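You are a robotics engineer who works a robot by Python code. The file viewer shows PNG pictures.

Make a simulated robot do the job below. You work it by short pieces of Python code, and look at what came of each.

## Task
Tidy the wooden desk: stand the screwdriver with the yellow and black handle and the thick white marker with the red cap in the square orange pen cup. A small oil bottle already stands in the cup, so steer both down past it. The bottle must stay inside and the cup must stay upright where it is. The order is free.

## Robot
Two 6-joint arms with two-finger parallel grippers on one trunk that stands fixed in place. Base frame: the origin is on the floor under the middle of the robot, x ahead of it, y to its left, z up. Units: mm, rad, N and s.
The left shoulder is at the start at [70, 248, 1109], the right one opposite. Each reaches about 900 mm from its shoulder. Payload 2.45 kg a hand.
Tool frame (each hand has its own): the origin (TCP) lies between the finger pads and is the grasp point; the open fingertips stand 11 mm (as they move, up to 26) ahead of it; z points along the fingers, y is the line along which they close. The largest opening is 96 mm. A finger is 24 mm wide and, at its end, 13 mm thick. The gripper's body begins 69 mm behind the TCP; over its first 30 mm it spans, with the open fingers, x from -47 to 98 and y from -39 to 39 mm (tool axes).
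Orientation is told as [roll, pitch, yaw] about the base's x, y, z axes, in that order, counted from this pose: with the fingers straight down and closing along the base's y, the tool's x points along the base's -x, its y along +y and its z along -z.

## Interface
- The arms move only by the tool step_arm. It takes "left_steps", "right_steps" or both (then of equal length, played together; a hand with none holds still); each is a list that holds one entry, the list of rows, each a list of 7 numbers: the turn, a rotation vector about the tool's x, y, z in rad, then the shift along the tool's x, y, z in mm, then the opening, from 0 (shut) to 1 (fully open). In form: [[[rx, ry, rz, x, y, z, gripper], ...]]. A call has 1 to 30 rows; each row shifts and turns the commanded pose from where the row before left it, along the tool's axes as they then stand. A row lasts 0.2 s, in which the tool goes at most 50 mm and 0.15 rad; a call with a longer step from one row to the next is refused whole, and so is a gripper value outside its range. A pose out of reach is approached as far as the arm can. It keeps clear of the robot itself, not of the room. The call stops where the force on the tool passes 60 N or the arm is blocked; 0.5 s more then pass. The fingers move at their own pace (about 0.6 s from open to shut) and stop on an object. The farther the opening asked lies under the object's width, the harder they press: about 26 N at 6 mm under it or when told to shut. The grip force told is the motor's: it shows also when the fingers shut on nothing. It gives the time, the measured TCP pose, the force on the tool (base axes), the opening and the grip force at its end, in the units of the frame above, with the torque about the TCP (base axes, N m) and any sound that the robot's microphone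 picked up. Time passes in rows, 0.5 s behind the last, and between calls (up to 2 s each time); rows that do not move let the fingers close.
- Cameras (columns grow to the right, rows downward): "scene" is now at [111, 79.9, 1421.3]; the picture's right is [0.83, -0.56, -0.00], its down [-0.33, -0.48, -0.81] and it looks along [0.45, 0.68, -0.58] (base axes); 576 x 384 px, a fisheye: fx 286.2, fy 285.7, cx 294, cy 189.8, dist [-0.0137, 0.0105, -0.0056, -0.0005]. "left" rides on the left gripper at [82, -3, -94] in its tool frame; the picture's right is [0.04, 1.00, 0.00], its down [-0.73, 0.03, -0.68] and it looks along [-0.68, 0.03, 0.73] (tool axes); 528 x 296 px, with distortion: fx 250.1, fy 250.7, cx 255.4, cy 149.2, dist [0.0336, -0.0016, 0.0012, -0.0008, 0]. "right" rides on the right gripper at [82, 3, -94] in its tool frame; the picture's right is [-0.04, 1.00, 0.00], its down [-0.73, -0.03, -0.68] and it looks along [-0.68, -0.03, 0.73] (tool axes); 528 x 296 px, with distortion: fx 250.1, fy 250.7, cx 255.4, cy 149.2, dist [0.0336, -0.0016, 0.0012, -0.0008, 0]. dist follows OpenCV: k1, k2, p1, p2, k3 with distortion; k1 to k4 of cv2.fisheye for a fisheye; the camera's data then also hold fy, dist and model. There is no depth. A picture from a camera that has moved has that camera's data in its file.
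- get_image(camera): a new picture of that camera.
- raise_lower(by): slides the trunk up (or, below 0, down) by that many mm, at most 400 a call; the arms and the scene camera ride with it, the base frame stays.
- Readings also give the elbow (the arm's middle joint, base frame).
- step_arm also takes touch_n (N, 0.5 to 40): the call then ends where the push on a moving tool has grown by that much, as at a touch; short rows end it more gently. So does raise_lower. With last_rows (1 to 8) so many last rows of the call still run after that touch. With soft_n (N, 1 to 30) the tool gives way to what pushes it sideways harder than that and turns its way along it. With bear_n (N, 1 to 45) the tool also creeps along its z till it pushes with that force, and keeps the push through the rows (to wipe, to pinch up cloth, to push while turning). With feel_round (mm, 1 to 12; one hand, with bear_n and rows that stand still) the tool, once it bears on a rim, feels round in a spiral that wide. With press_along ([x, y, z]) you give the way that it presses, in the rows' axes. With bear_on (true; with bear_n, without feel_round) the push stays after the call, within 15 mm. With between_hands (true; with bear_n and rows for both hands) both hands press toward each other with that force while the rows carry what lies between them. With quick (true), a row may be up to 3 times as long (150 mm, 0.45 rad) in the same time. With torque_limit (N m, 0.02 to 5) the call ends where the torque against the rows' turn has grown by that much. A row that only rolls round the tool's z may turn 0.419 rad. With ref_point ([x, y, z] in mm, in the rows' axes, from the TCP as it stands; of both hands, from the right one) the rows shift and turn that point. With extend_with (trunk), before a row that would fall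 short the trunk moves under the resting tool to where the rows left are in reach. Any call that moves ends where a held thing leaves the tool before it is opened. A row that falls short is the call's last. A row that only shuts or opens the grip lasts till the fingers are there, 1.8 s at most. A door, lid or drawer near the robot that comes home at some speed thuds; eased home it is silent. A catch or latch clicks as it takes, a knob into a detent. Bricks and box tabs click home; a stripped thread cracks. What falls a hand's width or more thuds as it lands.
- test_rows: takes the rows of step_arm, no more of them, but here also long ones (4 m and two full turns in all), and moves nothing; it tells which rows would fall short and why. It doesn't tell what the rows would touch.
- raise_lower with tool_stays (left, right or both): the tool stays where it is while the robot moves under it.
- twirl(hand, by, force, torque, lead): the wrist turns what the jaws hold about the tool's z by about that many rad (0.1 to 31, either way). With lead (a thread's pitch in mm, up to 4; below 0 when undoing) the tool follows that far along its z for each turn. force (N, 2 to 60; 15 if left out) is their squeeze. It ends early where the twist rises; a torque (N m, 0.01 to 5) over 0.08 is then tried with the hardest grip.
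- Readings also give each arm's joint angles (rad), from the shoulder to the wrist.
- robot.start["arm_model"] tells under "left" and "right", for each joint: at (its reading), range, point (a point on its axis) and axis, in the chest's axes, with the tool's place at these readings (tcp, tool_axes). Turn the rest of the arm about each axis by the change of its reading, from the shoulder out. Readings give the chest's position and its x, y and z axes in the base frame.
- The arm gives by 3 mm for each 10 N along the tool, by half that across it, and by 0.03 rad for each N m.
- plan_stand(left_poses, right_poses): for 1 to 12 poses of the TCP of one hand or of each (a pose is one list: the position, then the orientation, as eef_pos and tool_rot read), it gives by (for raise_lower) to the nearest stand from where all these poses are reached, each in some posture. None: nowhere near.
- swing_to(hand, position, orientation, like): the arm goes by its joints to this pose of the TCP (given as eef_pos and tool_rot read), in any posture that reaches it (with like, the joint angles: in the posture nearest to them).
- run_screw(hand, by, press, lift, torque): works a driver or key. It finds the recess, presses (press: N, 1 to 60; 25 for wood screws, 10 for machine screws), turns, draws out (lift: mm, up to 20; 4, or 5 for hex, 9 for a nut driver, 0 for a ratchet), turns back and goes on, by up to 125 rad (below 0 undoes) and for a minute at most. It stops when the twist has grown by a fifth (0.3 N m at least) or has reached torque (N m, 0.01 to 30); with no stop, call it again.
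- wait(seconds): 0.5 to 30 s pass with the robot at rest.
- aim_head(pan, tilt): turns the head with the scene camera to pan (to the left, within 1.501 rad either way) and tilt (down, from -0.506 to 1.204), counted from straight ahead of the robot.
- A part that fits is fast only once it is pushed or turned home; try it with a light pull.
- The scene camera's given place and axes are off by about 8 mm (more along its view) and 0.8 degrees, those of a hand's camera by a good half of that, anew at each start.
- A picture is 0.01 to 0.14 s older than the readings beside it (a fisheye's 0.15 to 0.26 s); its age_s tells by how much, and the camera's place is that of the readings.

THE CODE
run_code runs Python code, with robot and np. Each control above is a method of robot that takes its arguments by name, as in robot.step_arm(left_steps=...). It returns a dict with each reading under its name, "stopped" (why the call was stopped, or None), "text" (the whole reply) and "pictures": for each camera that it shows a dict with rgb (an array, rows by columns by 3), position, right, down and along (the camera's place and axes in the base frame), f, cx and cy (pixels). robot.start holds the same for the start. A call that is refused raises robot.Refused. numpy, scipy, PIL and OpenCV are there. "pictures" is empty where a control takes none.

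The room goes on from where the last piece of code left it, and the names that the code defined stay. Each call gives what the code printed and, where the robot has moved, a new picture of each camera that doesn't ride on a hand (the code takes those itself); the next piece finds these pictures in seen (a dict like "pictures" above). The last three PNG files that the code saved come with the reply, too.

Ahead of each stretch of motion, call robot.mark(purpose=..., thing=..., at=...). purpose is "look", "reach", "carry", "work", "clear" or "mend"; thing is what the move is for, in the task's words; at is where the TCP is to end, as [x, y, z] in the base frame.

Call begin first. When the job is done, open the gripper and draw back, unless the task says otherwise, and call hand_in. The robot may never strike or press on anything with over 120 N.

Request:
begin()

```text
The code runs in /workdir/runs/start0.
t: 0.0
left_eef_pos: [680.3, 248.1, 1009.4]
left_tool_rot: [0.0, 0.0, 0.001]
left_contact_force: [0.5, 0.7, -0.3]
left_wrist_torque: [0.01, 0.01, 0.0]
left_gripper_width: 95.7
left_finger_force: 0.1
left_joint angles: [2.26, 0.0, 0.0, 1.133, 0.0, -1.122, 0.0]
left_elbow: [380.0, 250.2, 1325.4]
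right_eef_pos: [679.5, -247.4, 1010.2]
right_tool_rot: [0.0, 0.002, -0.001]
right_contact_force: [0.1, 0.2, 0.7]
right_wrist_torque: [0.0, -0.01, 0.03]
right_gripper_width: 95.8
right_finger_force: 0.1
right_joint angles: [2.262, 0.0, 0.0, 1.133, 0.0, -1.126, 0.0]
right_elbow: [378.3, -248.9, 1323.8]
trunk travel left (down, up): [-593.0, 247.0]
chest position: [6.4, 0.2, 1108.2]
chest axes: [[1.0, 0.0, -0.0049], [0.0, 1.0, 0.0], [0.0049, 0.0, 1.0]]
head pan, tilt: [0.976, 0.618]
at 0 s; pictures: scene
```

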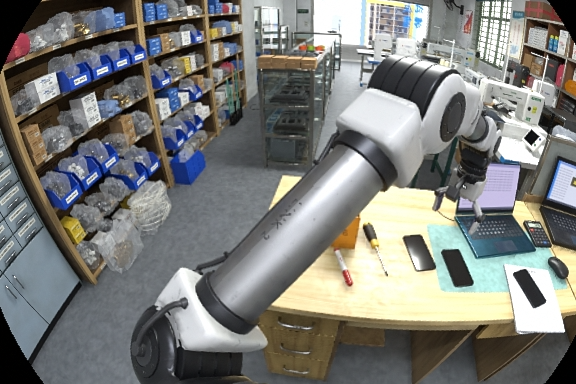

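```python
from PIL import Image
import cv2, json
print({k:v for k,v in robot.start.items() if k not in('pictures','text')})
def save(p,name,s=2,crop=None):
    im=Image.fromarray(p['rgb'].astype(np.uint8))
    if crop: im=im.crop(crop)
    im.resize((int(im.width*s),int(im.height*s)),Image.BICUBIC).save(name)
s0=robot.start['pictures']['scene']
print({k:v for k,v in s0.items() if k!='rgb'})
save(s0,'s0.png',5,(270,150,480,330))
l0=robot.get_image(camera='left')['pictures']['left']
print({k:v for k,v in l0.items() if k!='rgb'})
save(l0,'l0.png')
r0=robot.get_image(camera='right')['pictures']['right']
save(r0,'r0.png')
```

```text
{'stopped': None, 't': 0.0, 'left_eef_pos': [680.3, 248.1, 1009.4], 'left_tool_rot': [0.0, 0.0, 0.001], 'left_contact_force': [0.5, 0.7, -0.3], 'left_wrist_torque': [0.01, 0.01, 0.0], 'left_gripper_width': 95.7, 'left_finger_force': 0.1, 'left_joint angles': [2.26, 0.0, 0.0, 1.133, 0.0, -1.122, 0.0], 'left_elbow': [380.0, 250.2, 1325.4], 'right_eef_pos': [679.5, -247.4, 1010.2], 'right_tool_rot': [0.0, 0.002, -0.001], 'right_contact_force': [0.1, 0.2, 0.7], 'right_wrist_torque': [0.0, -0.01, 0.03], 'right_gripper_width': 95.8, 'right_finger_force': 0.1, 'right_joint angles': [2.262, 0.0, 0.0, 1.133, 0.0, -1.126, 0.0], 'right_elbow': [378.3, -248.9, 1323.8], 'trunk travel left (down, up)': [-593.0, 247.0], 'chest position': [6.4, 0.2, 1108.2], 'chest axes': [[1.0, 0.0, -0.0049], [0.0, 1.0, 0.0], [0.0049, 0.0, 1.0]], 'head pan, tilt': [0.976, 0.618], 'arm_model': {'left': {'at': [2.2602, -0.00035, 0.0, 1.13342, 0.00052, -1.12294, -0.00017], 'range': [[-1.15192, 2.96706], [-0.40143, 2.56563], [0.0, 0.0], [0.03491, 2.51327], [-2.86234, 2.86234], [-2.00713, 2.00713], [-3.00197, 3.00197]], 'point': [[64.6, 175.9, 0.6], [64.6, 248.2, 0.6], [151.2, 248.2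, 72.7], [373.2, 248.1, 217.2], [476.5, 248.1, 202.9], [668.1, 248.0, 113.0], [668.6, 248.0, 58.0]], 'axis': [[0.0, -1.0, 0.0], [-0.6399, 0.0, 0.7685], [0.0, 0.0, 0.0], [0.0002, 1.0, 0.0002], [-0.9052, 0.0001, 0.4251], [0.0, -1.0, 0.0003], [-0.0088, 0.0003, 1.0]], 'slides': [False, False, False, False, False, False, False], 'tcp': [669.9, 248.0, -93.6], 'tool_axes': [[-1.0, 0.0002, -0.0088], [0.0002, 1.0, -0.0003], [0.0088, -0.0003, -1.0]]}, 'right': {'at': [2.26264, 0.0, 0.0, 1.13272, 0.0, -1.12609, 0.0], 'range': [[-1.15192, 2.96706], [-0.40143, 2.56563], [0.0, 0.0], [0.03491, 2.51327], [-2.86234, 2.86234], [-2.00713, 2.00713], [-3.00197, 3.00197]], 'point': [[64.6, -176.0, 0.6], [64.6, -248.3, 0.6], [151.1, -248.3, 72.9], [372.7, -248.3, 218.0], [476.0, -248.3, 204.0], [667.9, -248.3, 114.6], [668.3, -248.3, 59.6]], 'axis': [[0.0, -1.0, 0.0], [0.6417, 0.0, -0.7669], [0.0, 0.0, 0.0], [0.0001, 1.0, 0.0001], [0.9064, 0.0, -0.4223], [0.0, -1.0, 0.0], [0.0088, 0.0, -1.0]], 'slides': [False, False, False, False, False, False, False], 'tcp': [669.7, -248.3, -92.0], 'tool_axes': [[-1.0, 0.0001, -0.0088], [0.0001, 1.0, 0.0], [0.0088, 0.0, -1.0]]}}}
{'position': array([ 111. ,   79.9, 1421.3]), 'right': array([ 0.8284, -0.5602, -0.004 ]), 'down': array([-0.3283, -0.4797, -0.8137]), 'along': array([ 0.4539,  0.6754, -0.5813]), 'f': 286.2, 'cx': 294.0, 'cy': 189.8, 'fy': 285.7, 'dist': array([-0.0137,  0.0105, -0.0056, -0.0005]), 'model': 'fisheye', 'age_s': 0.19}
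{'position': array([ 597.6,  245.4, 1102.7]), 'right': array([-0.0398,  0.9992, -0.0014]), 'down': array([0.7338, 0.0302, 0.6788]), 'along': array([ 0.6782,  0.0259, -0.7344]), 'f': 250.1, 'cx': 255.4, 'cy': 149.2, 'fy': 250.7, 'dist': array([ 0.0336, -0.0016,  0.0012, -0.0008,  0.    ]), 'model': 'radial', 'age_s': 0.025}
at 0 s; pictures: s0.png, l0.png, r0.png
```

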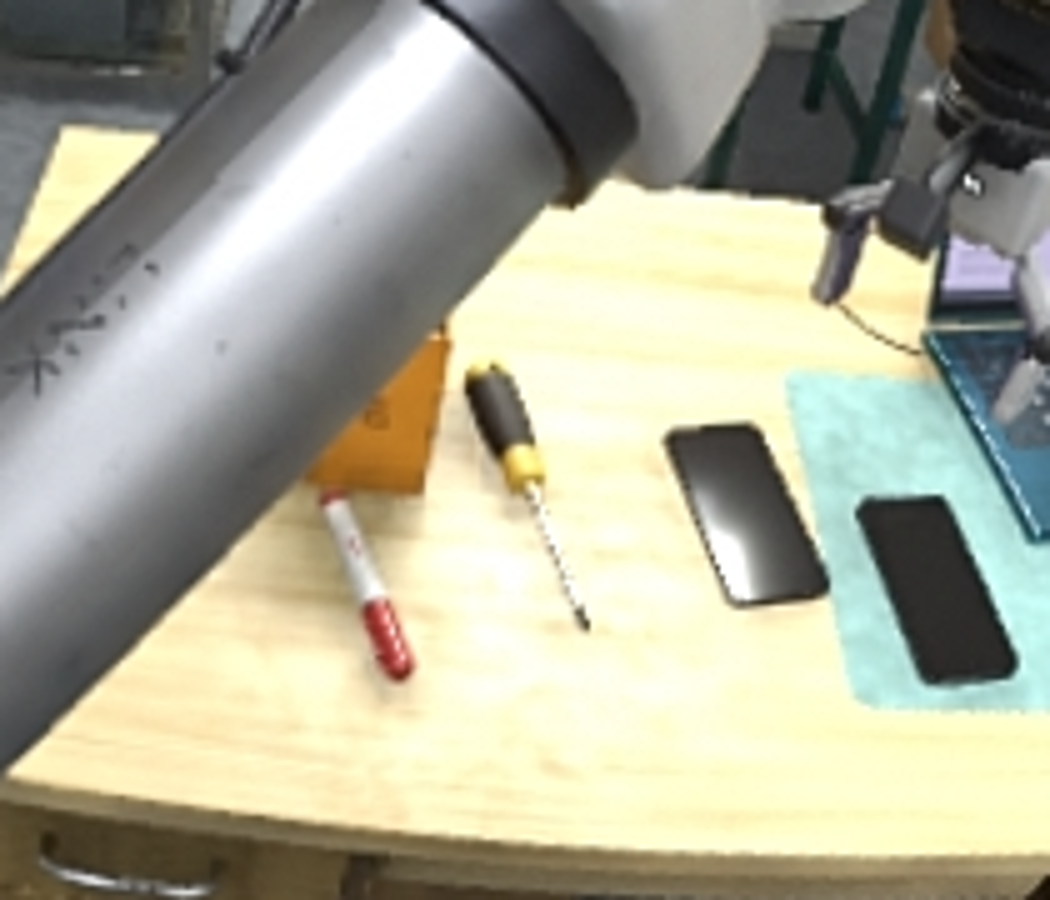

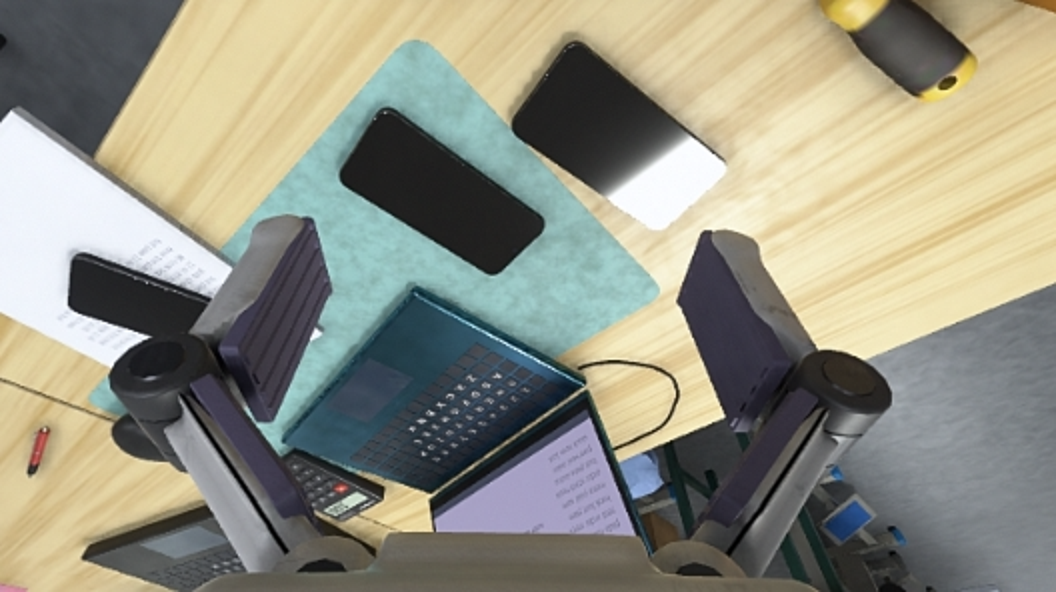

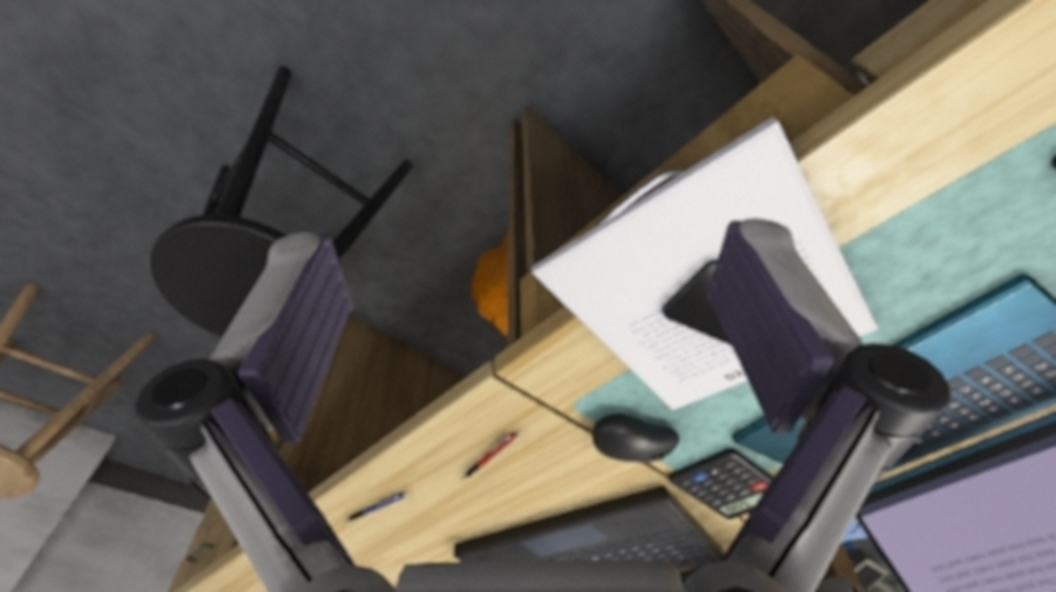

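```python
from scipy.spatial.transform import Rotation as Rot, Slerp
np.set_printoptions(precision=3,suppress=True,linewidth=160)
def K(p): return np.array([[p['f'],0,p['cx']],[0,p['fy'],p['cy']],[0,0,1.]])
def ray(p,uv):
    a=np.array([[uv]],float)
    if p['model']=='fisheye': n=cv2.fisheye.undistortPoints(a,K(p),np.array(p['dist'],float))[0,0]
    else: n=cv2.undistortPoints(a,K(p),np.array(p['dist'],float))[0,0]
    d=n[0]*p['right']+n[1]*p['down']+p['along']
    return np.array(p['position'],float),d/np.linalg.norm(d)
def proj(p,P):
    P=np.atleast_2d(P)-p['position']
    C=np.stack([P@p['right'],P@p['down'],P@p['along']],1).astype(float)
    if p['model']=='fisheye': return cv2.fisheye.projectPoints(C[None],np.zeros(3),np.zeros(3),K(p),np.array(p['dist'],float))[0].reshape(-1,2)
    return cv2.projectPoints(C,np.zeros(3),np.zeros(3),K(p),np.array(p['dist'],float))[0].reshape(-1,2)
def onz(p,uv,z):
    o,d=ray(p,uv); return o+d*(z-o[2])/d[2]
def tri(*obs):
    A=np.zeros((3,3));b=np.zeros(3);rs=[ray(p,uv) for p,uv in obs]
    for o,d in rs:
        M=np.eye(3)-np.outer(d,d);A+=M;b+=M@o
    X=np.linalg.solve(A,b)
    return X,[round(float(np.linalg.norm(np.cross(X-o,d))),1) for o,d in rs]
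def U(u,v,s=2,o=(0,0)): return ((u+.5)/s-.5+o[0],(v+.5)/s-.5+o[1])
S=lambda u,v:U(u,v,5,(270,150))
for n,a,b in [('mat far',S(789,374),U(658,295)),('mat near',S(860,704),U(412,40)),('ph',S(667,432),U(725,165)),('ph',S(731,605),U(574,41)),('ph2',S(829,592),U(512,128)),('sd butt',S(483,368),U(960,85))]:
    print(n,tri((s0,a),(l0,b)))
for z in (740,760):
  for n,a,dz in [('sd butt',S(481,364),15),('sd tip',S(587,629),3),('mk tail',S(328,492),9),('mk cap',S(402,678),9),('cup br',S(421,494),0),('cup bl',S(305,485),0),('edge',S(10,775),0),('edge',S(1000,856),0)]:
    print(n,onz(s0,a,z+dz))
```

```text
mat far (array([894.85 , 388.843, 769.794]), [0.3, 0.3])
mat near (array([696.298, 185.161, 762.22 ]), [1.9, 1.9])
ph (array([763.968, 404.461, 776.805]), [1.5, 1.5])
ph (array([690.827, 286.975, 765.519]), [0.5, 0.5])
ph2 (array([746.852, 249.91 , 768.383]), [1.6, 1.6])
sd butt (array([704.581, 525.848, 780.025]), [0.3, 0.3])
sd butt [729.312 546.729 755.   ]
sd tip [622.914 341.524 743.   ]
mk tail [565.066 521.129 749.   ]
mk cap [505.06  382.214 749.   ]
cup br [619.499 489.406 740.   ]
cup bl [562.926 540.679 740.   ]
edge [290.729 459.496 740.   ]
edge [695.639  54.996 740.   ]
sd butt [710.752 532.716 775.   ]
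sd tip [607.82 333.81 763.  ]
mk tail [551.559 508.003 769.   ]
mk cap [493.337 373.221 769.   ]
cup br [604.572 477.384 760.   ]
cup bl [549.66  527.153 760.   ]
edge [285.453 448.352 760.   ]
edge [678.477  55.727 760.   ]
at 0 s; pictures: none, as the robot has not moved
```

```python
robot.mark(purpose="look",thing="square orange pen cup",at=[680,248,1009])
r=robot.aim_head(pan=0.4,tilt=0.75)
print(r['text'])
s1=robot.get_image(camera='scene')['pictures']['scene']
print({k:v for k,v in s1.items() if k!='rgb'})
def avg(cam,n=6):
    ps=[robot.get_image(camera=cam)['pictures'][cam] for i in range(n)]
    p=dict(ps[-1]); p['rgb']=np.mean([q['rgb'] for q in ps],0).astype(np.uint8); return p
c=proj(s1,[600,480,800])[0];print(c)
cr1=(int(c[0])-60,int(c[1])-50,int(c[0])+70,int(c[1])+70);print(cr1)
save(s1,'s1.png',8,cr1)
```

```text
t: 1.4
left_eef_pos: [680.2, 247.9, 1009.5]
left_tool_rot: [0.0, 0.0, 0.001]
left_contact_force: [0.7, -0.2, -0.8]
left_wrist_torque: [0.0, 0.0, -0.01]
left_gripper_width: 95.7
left_finger_force: 0.1
left_joint angles: [2.26, 0.0, 0.0, 1.131, 0.002, -1.126, 0.0]
left_elbow: [380.0, 250.2, 1325.4]
right_eef_pos: [679.4, -247.7, 1010.4]
right_tool_rot: [0.0, 0.002, -0.001]
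right_contact_force: [-0.3, 0.8, 1.0]
right_wrist_torque: [0.03, 0.0, -0.03]
right_gripper_width: 95.8
right_finger_force: 0.0
right_joint angles: [2.262, 0.0, 0.0, 1.131, 0.0, -1.127, 0.0]
right_elbow: [378.3, -248.9, 1323.8]
trunk travel left (down, up): [-593.0, 247.0]
chest position: [6.3, 0.2, 1108.2]
chest axes: [[1.0, 0.0, -0.0049], [0.0, 1.0, 0.0], [0.0049, 0.0, 1.0]]
head pan, tilt: [0.401, 0.752]
{'position': array([ 140.1,   35.4, 1408.5]), 'right': array([ 0.391, -0.921, -0.002]), 'down': array([-0.632, -0.267, -0.727]), 'along': array([ 0.669,  0.285, -0.686]), 'f': 286.2, 'cx': 294.0, 'cy': 189.8, 'fy': 285.7, 'dist': array([-0.014,  0.011, -0.006, -0.001]), 'model': 'fisheye', 'age_s': 0.169}
[219.108 200.628]
(159, 150, 289, 270)
at 1 s; pictures: scene, s1.png
```

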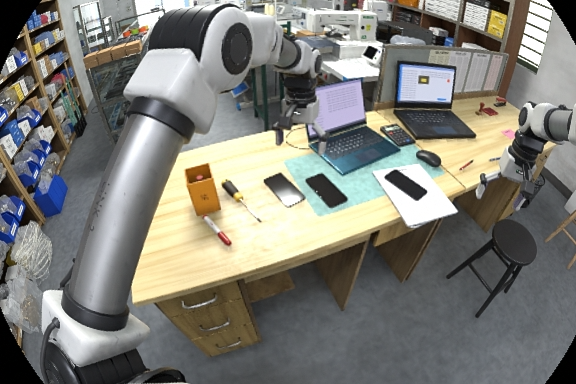

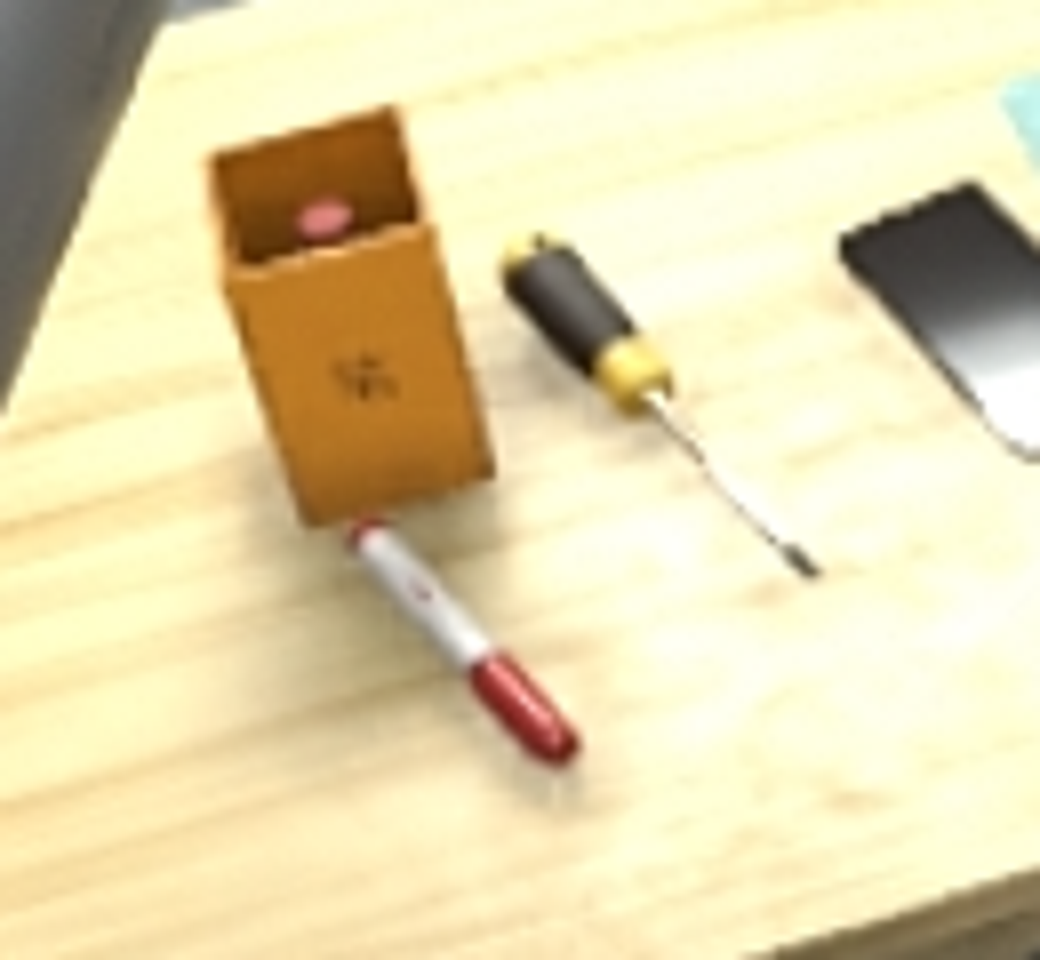

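```python
from scipy.optimize import least_squares
S1=lambda u,v:U(u,v,8,cr1[:2])
ZD=762
def cup_pts(x,zd=ZD):
    cx,cy,yaw,w,h=x[:5]
    e1=np.array([np.cos(yaw),np.sin(yaw),0]);e2=np.array([-np.sin(yaw),np.cos(yaw),0]);c=np.array([cx,cy,zd])
    d={}
    for n,a,b in [('nl',-1,1),('nr',-1,-1),('fl',1,1),('fr',1,-1)]:
        d[n+'b']=c+w/2*(a*e1+b*e2); d[n+'t']=d[n+'b']+[0,0,h]
    return d
ob=[(s1,'flt',S1(208,155)),(s1,'frt',S1(397,103)),(s1,'nlt',S1(224,278)),(s1,'nrt',S1(433,224)),(s1,'nlb',S1(305,528)),(s1,'nrb',S1(497,474)),(s0,'nrb',S(421,494)),(s0,'nrt',S(449,339))]
f=lambda x:np.concatenate([proj(p,cup_pts(x)[n])[0]-uv for p,n,uv in ob])
res=least_squares(f,[600,530,0.8,75,110]);print(res.x,res.fun);cupx=res.x;print(cup_pts(cupx))
for n,a,dz in [('sd butt',S1(520,243),15),('sd neck',S1(652,395),11),('sd tip',S1(820,577),3),('mk tail',S1(357,523),9),('mk capstart',S1(487,665),9),('mk cap',S1(568,757),9)]:
    print(n,onz(s1,a,ZD+dz))
for h in (60,70,80,90,100,110): print(h,onz(s1,S1(325,215),ZD+h))
AM=robot.start['arm_model']['left']
def fk(q,chest=np.array([6.4,0.2,1108.2])):
    Rc=np.array(robot.start['chest axes']).T
    R=np.eye(3);t=np.zeros(3);pts=[]
    for i in range(7):
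        p=np.array(AM['point'][i]);pts.append(chest+Rc@(R@p+t))
        Ri=Rot.from_rotvec(np.array(AM['axis'][i])*(q[i]-AM['at'][i])).as_matrix()
        t=t+R@(p-Ri@p);R=R@Ri
    return chest+Rc@(R@np.array(AM['tcp'])+t),Rc@R@np.array(AM['tool_axes']).T,np.array(pts)
idx=[0,1,3,4,5,6];lo=np.array(AM['range'])[idx,0];hi=np.array(AM['range'])[idx,1]
def ik(P,R,q0,chest=np.array([6.4,0.2,1108.2])):
    def g(x):
        q=np.zeros(7);q[idx]=x;p,r,_=fk(q,chest)
        return np.r_[p-P,200*Rot.from_matrix(r@R.T).as_rotvec()]
    s=least_squares(g,np.clip(np.array(q0)[idx],lo+1e-4,hi-1e-4),bounds=(lo,hi));q=np.zeros(7);q[idx]=s.x
    return q,np.linalg.norm(s.fun)
R0=np.diag([-1.,1,-1])
def rpy2R(r): return Rot.from_euler('xyz',r).as_matrix()@R0
def R2rpy(R): return Rot.from_matrix(R@R0).as_euler('xyz')
print(fk(r['left_joint angles']))
```

```text
[600.41  536.805   0.796  79.677 130.192] [-0.429 -0.223  0.765 -0.505  0.243  0.682  0.745  0.033  0.722  0.13   0.695  0.013 -1.385 -0.514 -1.103 -0.509]
{'nlb': array([544.073, 536.202, 762.   ]), 'nlt': array([544.073, 536.202, 892.192]), 'nrb': array([601.013, 480.468, 762.   ]), 'nrt': array([601.013, 480.468, 892.192]), 'flb': array([599.807, 593.142, 762.   ]), 'flt': array([599.807, 593.142, 892.192]), 'frb': array([656.747, 537.408, 762.   ]), 'frt': array([656.747, 537.408, 892.192])}
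sd butt [707.354 538.64  777.   ]
sd neck [654.137 440.458 773.   ]
sd tip [602.928 338.729 765.   ]
mk tail [548.889 513.683 771.   ]
mk capstart [512.032 427.734 771.   ]
mk cap [489.477 378.921 771.   ]
60 [649.774 590.529 822.   ]
70 [641.084 581.064 832.   ]
80 [632.394 571.599 842.   ]
90 [623.704 562.133 852.   ]
100 [615.014 552.668 862.   ]
110 [606.324 543.203 872.   ]
(array([ 675.945,  248.066, 1011.909]), array([[-1.   , -0.001,  0.003],
       [-0.001,  1.   , -0.002],
       [-0.003, -0.002, -1.   ]]), array([[  71.003,  176.1  , 1108.483],
       [  71.003,  248.4  , 1108.483],
       [ 157.971,  248.439, 1180.142],
       [ 380.707,  248.432, 1323.509],
       [ 483.97 ,  248.456, 1308.932],
       [ 675.331,  248.388, 1218.518],
       [ 675.515,  248.302, 1163.516]]))
at 1 s; pictures: none, as the robot has not moved
```

```python
D=np.radians
def Rt(yaw,t):
    # yaw: heading opposite to the camera side; t>0: fingers lean toward that heading (camera under), t<0: camera on top
    return Rot.from_euler('z',D(yaw)).as_matrix()@Rot.from_euler('y',-D(t)).as_matrix()@R0
def follow(poses,q,n=12,show=True):
    for (P0,Ra),(P1,Rb) in zip(poses[:-1],poses[1:]):
        sl=Slerp([0,1],Rot.from_matrix([Ra,Rb]));me=0;tr=0;m5=9
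        for s in np.linspace(0,1,n+1)[1:]:
            q2,e=ik(np.array(P0)*(1-s)+np.array(P1)*s,sl(s).as_matrix(),q);me=max(me,e);tr=tr+abs(q2-q);q=q2;m5=min(m5,abs(q[5]))
        pts=fk(q)[2]
        if show: print('  q',q.round(2),'err %.1f'%me,'trav %.2f'%tr.max(),'min5 %.2f'%m5,'elb',pts[3].round(),'wr',pts[5].round())
    return q
q0=np.array(r['left_joint angles'])
st=([680,248,1009],Rt(0,0))
gm=([487,372,792],Rt(66,33))
for y in (-90,-45,0,90,135,180):
    print('place yaw',y)
    follow([st,gm,([590,530,1060],Rt(y,-57)),([590,530,920],Rt(y,-57))],q0)
for y in (135,180):
  print('sd flipped',y)
  follow([st,gm,([590,530,920],Rt(y,-57)),([684,494,790],Rt(242,-25)),([600,537,1090],Rt(242,-65)),([600,537,940],Rt(242,-65))],q0)
```

```text
place yaw -90
  q [ 2.12  0.09  0.    2.08 -1.94 -0.59  3.  ] err 6.4 trav 3.00 min5 0.36 elb [ 406.  281. 1277.] wr [449. 270. 968.]
  q [ 2.41  0.27  0.    1.56 -1.38 -1.2  -0.93] err 0.0 trav 3.94 min5 0.59 elb [ 337.  348. 1356.] wr [ 590.  357. 1172.]
  q [ 2.13  0.27  0.    1.55 -1.49 -1.09 -0.67] err 0.0 trav 0.27 min5 1.09 elb [ 394.  347. 1276.] wr [ 590.  357. 1033.]
place yaw -45
  q [ 2.12  0.09  0.    2.08 -1.94 -0.59  3.  ] err 6.4 trav 3.00 min5 0.36 elb [ 406.  281. 1277.] wr [449. 270. 968.]
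  q [ 2.01  0.26  0.    0.73 -0.93 -1.86 -0.98] err 0.0 trav 3.98 min5 0.55 elb [ 413.  344. 1236.] wr [ 712.  407. 1172.]
  q [ 1.79  0.26  0.    0.72 -0.86 -1.7  -0.84] err 0.0 trav 0.22 min5 1.70 elb [ 433.  343. 1157.] wr [ 712.  407. 1032.]
place yaw 0
  q [ 2.12  0.09  0.    2.08 -1.94 -0.59  3.  ] err 6.4 trav 3.00 min5 0.36 elb [ 406.  281. 1277.] wr [449. 270. 968.]
  q [ 2.02  0.38  0.    0.64 -0.57 -2.01 -0.44] err 70.7 trav 3.44 min5 0.51 elb [ 399.  388. 1232.] wr [ 693.  487. 1194.]
  q [ 1.69  0.38  0.    0.4  -0.45 -2.01 -0.45] err 68.3 trav 0.33 min5 2.01 elb [ 421.  387. 1119.] wr [ 708.  498. 1059.]
place yaw 90
  q [ 2.12  0.09  0.    2.08 -1.94 -0.59  3.  ] err 6.4 trav 3.00 min5 0.36 elb [ 406.  281. 1277.] wr [449. 270. 968.]
  q [ 1.95  0.73  0.    0.42  0.58 -2.01  1.06] err 6.4 trav 2.52 min5 0.46 elb [ 341.  500. 1183.] wr [ 583.  699. 1173.]
  q [ 1.54  0.72  0.    0.18  0.8  -2.    0.95] err 5.2 trav 0.41 min5 2.00 elb [ 353.  496. 1068.] wr [ 586.  701. 1034.]
place yaw 135
  q [ 2.12  0.09  0.    2.08 -1.94 -0.59  3.  ] err 6.4 trav 3.00 min5 0.36 elb [ 406.  281. 1277.] wr [449. 270. 968.]
  q [ 2.7   1.06  0.    1.39  0.11 -0.88  1.59] err 0.0 trav 2.07 min5 0.43 elb [ 178.  576. 1262.] wr [ 467.  653. 1173.]
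  q [ 2.34  1.05  0.    1.38  0.49 -0.8   1.13] err 0.0 trav 0.46 min5 0.80 elb [ 227.  574. 1216.] wr [ 467.  653. 1033.]
place yaw 180
  q [ 2.12  0.09  0.    2.08 -1.94 -0.59  3.  ] err 6.4 trav 3.00 min5 0.36 elb [ 406.  281. 1277.] wr [449. 270. 968.]
  q [ 2.9   1.12  0.    1.71 -0.97 -0.32  3.  ] err 40.9 trav 1.03 min5 0.32 elb [ 140.  587. 1260.] wr [ 442.  574. 1180.]
  q [2.6  1.19 0.   1.9  0.1  0.32 1.86] err 41.6 trav 1.75 min5 0.03 elb [ 170.  597. 1213.] wr [ 417.  530. 1033.]
sd flipped 135
  q [ 2.12  0.09  0.    2.08 -1.94 -0.59  3.  ] err 6.4 trav 3.00 min5 0.36 elb [ 406.  281. 1277.] wr [449. 270. 968.]
  q [ 2.34  1.05  0.    1.38  0.49 -0.8   1.13] err 1.0 trav 2.49 min5 0.34 elb [ 227.  574. 1216.] wr [ 467.  653. 1033.]
  q [1.89 0.32 0.   1.15 2.31 0.54 1.45] err 26.5 trav 5.00 min5 0.03 elb [ 419.  368. 1190.] wr [643. 417. 977.]
  q [2.58 0.4  0.   1.86 1.16 1.04 2.29] err 0.0 trav 1.15 min5 0.54 elb [ 280.  395. 1386.] wr [ 512.  372. 1177.]
  q [2.24 0.4  0.   1.85 0.94 1.08 2.67] err 0.0 trav 0.38 min5 1.04 elb [ 361.  394. 1300.] wr [ 512.  372. 1027.]
sd flipped 180
  q [ 2.12  0.09  0.    2.08 -1.94 -0.59  3.  ] err 6.4 trav 3.00 min5 0.36 elb [ 406.  281. 1277.] wr [449. 270. 968.]
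  q [2.6  1.19 0.   1.9  0.1  0.32 1.86] err 33.3 trav 2.04 min5 0.02 elb [ 170.  597. 1213.] wr [ 417.  530. 1033.]
  q [1.89 0.32 0.   1.15 2.31 0.54 1.45] err 0.0 trav 2.33 min5 0.35 elb [ 419.  368. 1190.] wr [643. 417. 977.]
  q [2.58 0.4  0.   1.86 1.16 1.04 2.29] err 0.0 trav 1.15 min5 0.54 elb [ 280.  395. 1386.] wr [ 512.  372. 1177.]
  q [2.24 0.4  0.   1.85 0.94 1.08 2.67] err 0.0 trav 0.38 min5 1.04 elb [ 361.  394. 1300.] wr [ 512.  372. 1027.]
at 1 s; pictures: none, as the robot has not moved
```

```python
for t in (18,22,25,28):
  print('t',t)
  gm=([487,374,792],Rt(66,t))
  follow([st,(np.array(gm[0])-110*gm[1][:,2],gm[1]),gm,([500,390,900],gm[1]),([590,520,1060],Rt(-55,t-90)),([590,520,920],Rt(-55,t-90)),([680,440,980],Rt(-60,t-90)),([680,470,950],Rt(-118,10)),([674,474,795],Rt(-118,10)),([680,470,950],Rt(-118,10)),([600,520,1070],Rt(-80,-80)),([600,520,920],Rt(-80,-80))],q0)
Pl=np.array(robot.start['left_eef_pos']);Rl=rpy2R(robot.start['left_tool_rot'])
def toolx(p,uv,x,P,R):
    o,d=ray(p,uv);o=R.T@(o-P);d=R.T@d;return o+d*(x-o[0])/d[0]
for n,uv in [('tipR in',(712,231)),('tipR out',(755,240)),('discR c',(850,380)),('discR out',(892,392)),('tipL in',(305,217)),('tipL out',(255,225)),('discL c',(155,362)),('discL out',(110,378))]:
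    print(n,[toolx(l0,U(*uv),x,Pl,Rl).round(1) for x in (8,12,15)])
```

```text
t 18
  q [ 2.47  0.16  0.    2.18 -1.29 -0.41  2.27] err 0.0 trav 2.27 min5 0.40 elb [ 325.  309. 1380.] wr [ 447.  285. 1093.]
  q [ 2.18  0.26  0.    2.05 -1.77 -0.41  2.67] err 0.0 trav 0.48 min5 0.41 elb [ 386.  346. 1291.] wr [461. 316. 989.]
  q [ 2.46  0.33  0.    2.06 -1.27 -0.53  2.09] err 0.0 trav 0.58 min5 0.41 elb [ 319.  370. 1365.] wr [ 474.  332. 1097.]
  q [ 2.03  0.19  0.    0.94 -1.15 -1.82 -0.94] err 0.0 trav 3.03 min5 0.65 elb [ 416.  320. 1243.] wr [ 703.  359. 1124.]
  q [ 1.76  0.18  0.    0.84 -1.08 -1.72 -0.81] err 0.0 trav 0.26 min5 1.72 elb [ 440.  317. 1148.] wr [703. 359. 984.]
  q [ 1.56  0.02  0.    0.18 -1.14 -1.92 -1.21] err 15.0 trav 0.66 min5 1.73 elb [ 446.  258. 1075.] wr [ 758.  265. 1047.]
  q [ 1.92  0.4   0.    0.58 -0.02 -1.46 -2.42] err 5.5 trav 1.26 min5 1.25 elb [ 407.  394. 1199.] wr [ 697.  502. 1153.]
  q [ 1.65  0.4   0.    0.52  0.08 -1.26 -2.49] err 0.0 trav 0.27 min5 1.26 elb [ 419.  395. 1105.] wr [691. 506. 998.]
  q [ 1.92  0.4   0.    0.58 -0.02 -1.46 -2.42] err 0.0 trav 0.27 min5 1.26 elb [ 407.  394. 1199.] wr [ 697.  502. 1153.]
  q [ 2.19  0.15  0.    1.39 -1.48 -1.55 -0.79] err 0.0 trav 1.63 min5 1.07 elb [ 391.  306. 1300.] wr [ 635.  320. 1106.]
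  q [ 1.89  0.14  0.    1.28 -1.47 -1.48 -0.6 ] err 0.0 trav 0.31 min5 1.48 elb [ 434.  303. 1195.] wr [635. 320. 956.]
t 22
  q [ 2.46  0.08  0.    2.21 -1.43 -0.41  2.47] err 0.0 trav 2.47 min5 0.38 elb [ 332.  279. 1379.] wr [ 439.  266. 1086.]
  q [ 2.17  0.22  0.    2.07 -1.88 -0.46  2.82] err 0.0 trav 0.46 min5 0.41 elb [ 392.  330. 1289.] wr [456. 303. 984.]
  q [ 2.45  0.29  0.    2.08 -1.4  -0.54  2.25] err 0.0 trav 0.57 min5 0.46 elb [ 324.  355. 1367.] wr [ 469.  319. 1092.]
  q [ 2.05  0.2   0.    0.95 -1.1  -1.78 -0.94] err 0.0 trav 3.19 min5 0.63 elb [ 412.  322. 1252.] wr [ 700.  363. 1137.]
  q [ 1.8   0.19  0.    0.88 -1.05 -1.67 -0.8 ] err 0.0 trav 0.25 min5 1.67 elb [ 437.  320. 1162.] wr [700. 363. 997.]
  q [ 1.58  0.03  0.    0.18 -1.08 -1.9  -1.21] err 12.5 trav 0.70 min5 1.68 elb [ 447.  260. 1082.] wr [ 759.  270. 1060.]
  q [ 1.92  0.4   0.    0.58 -0.02 -1.46 -2.42] err 3.4 trav 1.30 min5 1.25 elb [ 407.  394. 1199.] wr [ 697.  502. 1153.]
  q [ 1.65  0.4   0.    0.52  0.08 -1.26 -2.49] err 0.0 trav 0.27 min5 1.26 elb [ 419.  395. 1105.] wr [691. 506. 998.]
  q [ 1.92  0.4   0.    0.58 -0.02 -1.46 -2.42] err 0.0 trav 0.27 min5 1.26 elb [ 407.  394. 1199.] wr [ 697.  502. 1153.]
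  q [ 2.19  0.15  0.    1.39 -1.48 -1.55 -0.79] err 0.0 trav 1.63 min5 1.07 elb [ 391.  306. 1300.] wr [ 635.  320. 1106.]
  q [ 1.89  0.14  0.    1.28 -1.47 -1.48 -0.6 ] err 0.0 trav 0.31 min5 1.48 elb [ 434.  303. 1195.] wr [635. 320. 956.]
t 25
  q [ 2.44  0.02  0.    2.23 -1.52 -0.41  2.62] err 0.0 trav 2.62 min5 0.37 elb [ 336.  255. 1376.] wr [ 433.  252. 1079.]
  q [ 2.15  0.18  0.    2.08 -1.94 -0.5   2.91] err 0.0 trav 0.42 min5 0.42 elb [ 396.  317. 1286.] wr [452. 294. 979.]
  q [ 2.44  0.26  0.    2.1  -1.49 -0.55  2.36] err 0.0 trav 0.55 min5 0.50 elb [ 329.  343. 1367.] wr [ 465.  310. 1087.]
  q [ 2.07  0.21  0.    0.96 -1.07 -1.76 -0.94] err 0.0 trav 3.30 min5 0.62 elb [ 408.  325. 1259.] wr [ 697.  367. 1147.]
  q [ 1.83  0.2   0.    0.91 -1.02 -1.63 -0.8 ] err 0.0 trav 0.25 min5 1.63 elb [ 435.  323. 1172.] wr [ 697.  367. 1007.]
  q [ 1.6   0.04  0.    0.18 -1.03 -1.89 -1.21] err 10.6 trav 0.72 min5 1.65 elb [ 447.  263. 1087.] wr [ 759.  275. 1070.]
  q [ 1.92  0.4   0.    0.58 -0.02 -1.46 -2.42] err 1.8 trav 1.32 min5 1.25 elb [ 407.  394. 1199.] wr [ 697.  502. 1153.]
  q [ 1.65  0.4   0.    0.52  0.08 -1.26 -2.49] err 0.0 trav 0.27 min5 1.26 elb [ 419.  395. 1105.] wr [691. 506. 998.]
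  q [ 1.92  0.4   0.    0.58 -0.02 -1.46 -2.42] err 0.0 trav 0.27 min5 1.26 elb [ 407.  394. 1199.] wr [ 697.  502. 1153.]
  q [ 2.19  0.15  0.    1.39 -1.48 -1.55 -0.79] err 0.0 trav 1.63 min5 1.07 elb [ 391.  306. 1300.] wr [ 635.  320. 1106.]
  q [ 1.89  0.14  0.    1.28 -1.47 -1.48 -0.6 ] err 0.0 trav 0.31 min5 1.48 elb [ 434.  303. 1195.] wr [635. 320. 956.]
t 28
  q [ 2.43 -0.05  0.    2.25 -1.6  -0.41  2.75] err 0.0 trav 2.75 min5 0.36 elb [ 340.  230. 1372.] wr [ 427.  238. 1072.]
  q [ 2.14  0.15  0.    2.09 -1.98 -0.54  2.99] err 0.0 trav 0.38 min5 0.43 elb [ 400.  305. 1283.] wr [448. 285. 974.]
  q [ 2.43  0.22  0.    2.12 -1.57 -0.57  2.47] err 0.0 trav 0.52 min5 0.54 elb [ 333.  332. 1366.] wr [ 461.  301. 1082.]
  q [ 2.1   0.21  0.    0.97 -1.04 -1.73 -0.94] err 0.0 trav 3.41 min5 0.61 elb [ 404.  328. 1266.] wr [ 695.  371. 1157.]
  q [ 1.86  0.21  0.    0.93 -0.99 -1.59 -0.79] err 0.0 trav 0.24 min5 1.59 elb [ 432.  327. 1182.] wr [ 695.  371. 1017.]
  q [ 1.61  0.05  0.    0.18 -0.99 -1.88 -1.2 ] err 8.6 trav 0.75 min5 1.61 elb [ 447.  265. 1092.] wr [ 759.  279. 1079.]
  q [ 1.92  0.4   0.    0.58 -0.02 -1.46 -2.42] err 0.2 trav 1.33 min5 1.26 elb [ 407.  394. 1199.] wr [ 697.  502. 1153.]
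  q [ 1.65  0.4   0.    0.52  0.08 -1.26 -2.49] err 0.0 trav 0.27 min5 1.26 elb [ 419.  395. 1105.] wr [691. 506. 998.]
  q [ 1.92  0.4   0.    0.58 -0.02 -1.46 -2.42] err 0.0 trav 0.27 min5 1.26 elb [ 407.  394. 1199.] wr [ 697.  502. 1153.]
  q [ 2.19  0.15  0.    1.39 -1.48 -1.55 -0.79] err 0.0 trav 1.63 min5 1.07 elb [ 391.  306. 1300.] wr [ 635.  320. 1106.]
  q [ 1.89  0.14  0.    1.28 -1.47 -1.48 -0.6 ] err 0.0 trav 0.31 min5 1.48 elb [ 434.  303. 1195.] wr [635. 320. 956.]
tipR in [array([ 8. , 53.1, 16.2]), array([12. , 50.1, 10.4]), array([15. , 47.9,  6. ])]
tipR out [array([ 8. , 63.2, 12.8]), array([12. , 59.7,  7.1]), array([15. , 57. ,  2.8])]
discR c [array([  8. ,  65.1, -32.3]), array([ 12. ,  61.5, -35.6]), array([ 15. ,  58.8, -38. ])]
discR out [array([  8. ,  71.6, -34.9]), array([ 12. ,  67.7, -38. ]), array([ 15. ,  64.7, -40.3])]
tipL in [array([  8. , -53.1,  16.4]), array([ 12. , -50.4,  10.5]), array([ 15. , -48.4,   6.1])]
tipL out [array([  8. , -64.1,  12.1]), array([ 12. , -60.8,   6.4]), array([ 15. , -58.3,   2.2])]
discL c [array([  8. , -65.5, -32.3]), array([ 12. , -62.2, -35.5]), array([ 15. , -59.6, -38. ])]
discL out [array([  8. , -71.2, -36.1]), array([ 12. , -67.5, -39.1]), array([ 15. , -64.8, -41.4])]
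at 1 s; pictures: none, as the robot has not moved
```

```python
last=r
def pose():
    return np.array(last['left_eef_pos'],float),rpy2R(last['left_tool_rot'])
grip=1.0
def rows_from(ps,start=None):
    P,R=start or pose();rows=[]
    for P1,R1,g in ps:
        rows.append([*Rot.from_matrix(R.T@R1).as_rotvec(),*(R.T@(np.array(P1)-P)),float(g)]);P,R=np.array(P1),R1
    return [[[float(v) for v in w] for w in rows]]
def ease(s,k=0.6): return (1-k)*s+k*(3*s*s-2*s**3)
def bez(C,s):
    C=[np.array(c,float) for c in C]
    while len(C)>1: C=[a*(1-s)+b*s for a,b in zip(C[:-1],C[1:])]
    return C[0]
def path(P1,R1,g,n,via=(),rw=(0,1),gw=(0,1),start=None,g0=None):
    P,R=start or pose();sl=Slerp([0,1],Rot.from_matrix([R,R1]));out=[];g0=grip if g0 is None else g0
    for s in np.linspace(0,1,n+1)[1:]:
        w=lambda a:float(np.clip((s-a[0])/(a[1]-a[0]),0,1))
        out.append((bez([P,*via,P1],ease(s)),sl(min(1,ease(w(rw)))).as_matrix(),g0+(g-g0)*w(gw)))
    return out
def run(ps,**kw):
    global last,grip
    last=robot.step_arm(left_steps=rows_from(ps),**kw);grip=ps[-1][2]
    P,R=pose()
    print('stopped',last['stopped'],'| P',P,'err',(P-ps[-1][0]).round(1),Rot.from_matrix(R@ps[-1][1].T).as_rotvec().round(3),'F',last['left_contact_force'],'w',last['left_gripper_width'],'gf',last['left_finger_force'],'q',last['left_joint angles'],'chest',last['chest position'])
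    for l in last['text'].split('\n'):
        if not l.startswith(('left_','right_','chest','trunk','head')): print(l)
    return last
def simq(ps):
    q=np.array(last['left_joint angles']);ch=np.array(last['chest position'])
    for P,R,g in ps:
        q2,e=ik(P,R,q,ch);print(np.round(P),q2.round(2),'dq %.2f e %.1f'%(abs(q2-q).max(),e),'wr',fk(q2,ch)[2][5].round());q=q2
Rg=Rt(66,22);Pg=np.array([489,378,792.]);Ppre=Pg-90*Rg[:,2]
ps=path(Ppre,Rg,0.5,16,via=[Ppre-90*Rg[:,2]+[20,10,0]])
simq(ps)
print(robot.test_rows(left_steps=rows_from(ps))['text'])
```

```text
[ 668.  253. 1006.] [ 2.28  0.01  0.    1.2  -0.01 -1.08  0.04] dq 0.07 e 0.0 wr [ 666.  251. 1213.]
[ 651.  259. 1002.] [ 2.33  0.02  0.    1.31 -0.03 -0.99  0.09] dq 0.11 e 0.0 wr [ 646.  256. 1208.]
[632. 267. 996.] [ 2.38  0.03  0.    1.43 -0.07 -0.9   0.17] dq 0.12 e 0.0 wr [ 623.  261. 1202.]
[610. 276. 989.] [ 2.43  0.04  0.    1.56 -0.11 -0.81  0.27] dq 0.12 e 0.0 wr [ 598.  266. 1195.]
[589. 285. 980.] [ 2.47  0.06  0.    1.68 -0.17 -0.72  0.39] dq 0.12 e 0.0 wr [ 572.  271. 1186.]
[567. 295. 971.] [ 2.5   0.08  0.    1.79 -0.26 -0.63  0.54] dq 0.15 e 0.0 wr [ 547.  275. 1176.]
[548. 304. 961.] [ 2.52  0.1   0.    1.88 -0.38 -0.55  0.73] dq 0.19 e 0.0 wr [ 524.  278. 1165.]
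[530. 312. 951.] [ 2.54  0.11  0.    1.97 -0.53 -0.48  0.96] dq 0.23 e 0.0 wr [ 503.  281. 1153.]
[514. 320. 940.] [ 2.54  0.13  0.    2.04 -0.71 -0.43  1.22] dq 0.26 e 0.0 wr [ 485.  282. 1141.]
[502. 326. 928.] [ 2.53  0.14  0.    2.09 -0.9  -0.4   1.5 ] dq 0.28 e 0.0 wr [ 471.  283. 1128.]
[492. 332. 917.] [ 2.51  0.15  0.    2.13 -1.08 -0.39  1.77] dq 0.27 e 0.0 wr [ 460.  283. 1115.]
[485. 337. 907.] [ 2.49  0.15  0.    2.16 -1.24 -0.39  2.01] dq 0.24 e 0.0 wr [ 452.  282. 1103.]
[480. 341. 897.] [ 2.47  0.14  0.    2.17 -1.36 -0.4   2.2 ] dq 0.20 e 0.0 wr [ 448.  280. 1092.]
[477. 344. 888.] [ 2.44  0.14  0.    2.18 -1.45 -0.41  2.36] dq 0.15 e 0.0 wr [ 445.  279. 1081.]
[476. 346. 881.] [ 2.42  0.13  0.    2.18 -1.5  -0.42  2.47] dq 0.11 e 0.0 wr [ 444.  278. 1073.]
[475. 347. 875.] [ 2.4   0.13  0.    2.18 -1.54 -0.43  2.55] dq 0.07 e 0.0 wr [ 444.  277. 1067.]
every row is in reach
at 1 s; pictures: scene
```

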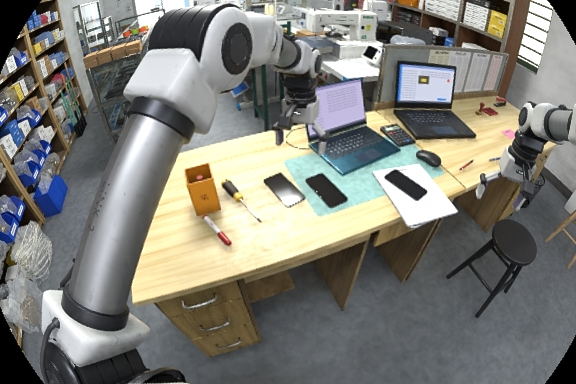

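```python
robot.mark(purpose="reach",thing="thick white marker with the red cap",at=[489,378,792])
run(ps)
l1=avg('left');l1['P'],l1['R']=pose();save(l1,'l1.png',3)
s2=avg('scene');save(s2,'s2.png',8,cr1)
```

```text
stopped None | P [473.4 346.7 873.9] err [-1.9 -0.5 -1.5] [-0.003  0.002  0.002] F [0.2, -0.2, 1.3] w 47.7 gf 0.0 q [2.41, 0.131, 0.0, 2.203, -1.571, -0.426, 2.583] chest [3.7, 0.3, 1108.6]
t: 5.5
left joints allow a turn about the tool's z of: [5.585, -0.349]
at 6 s; pictures: scene, l1.png, s2.png
```

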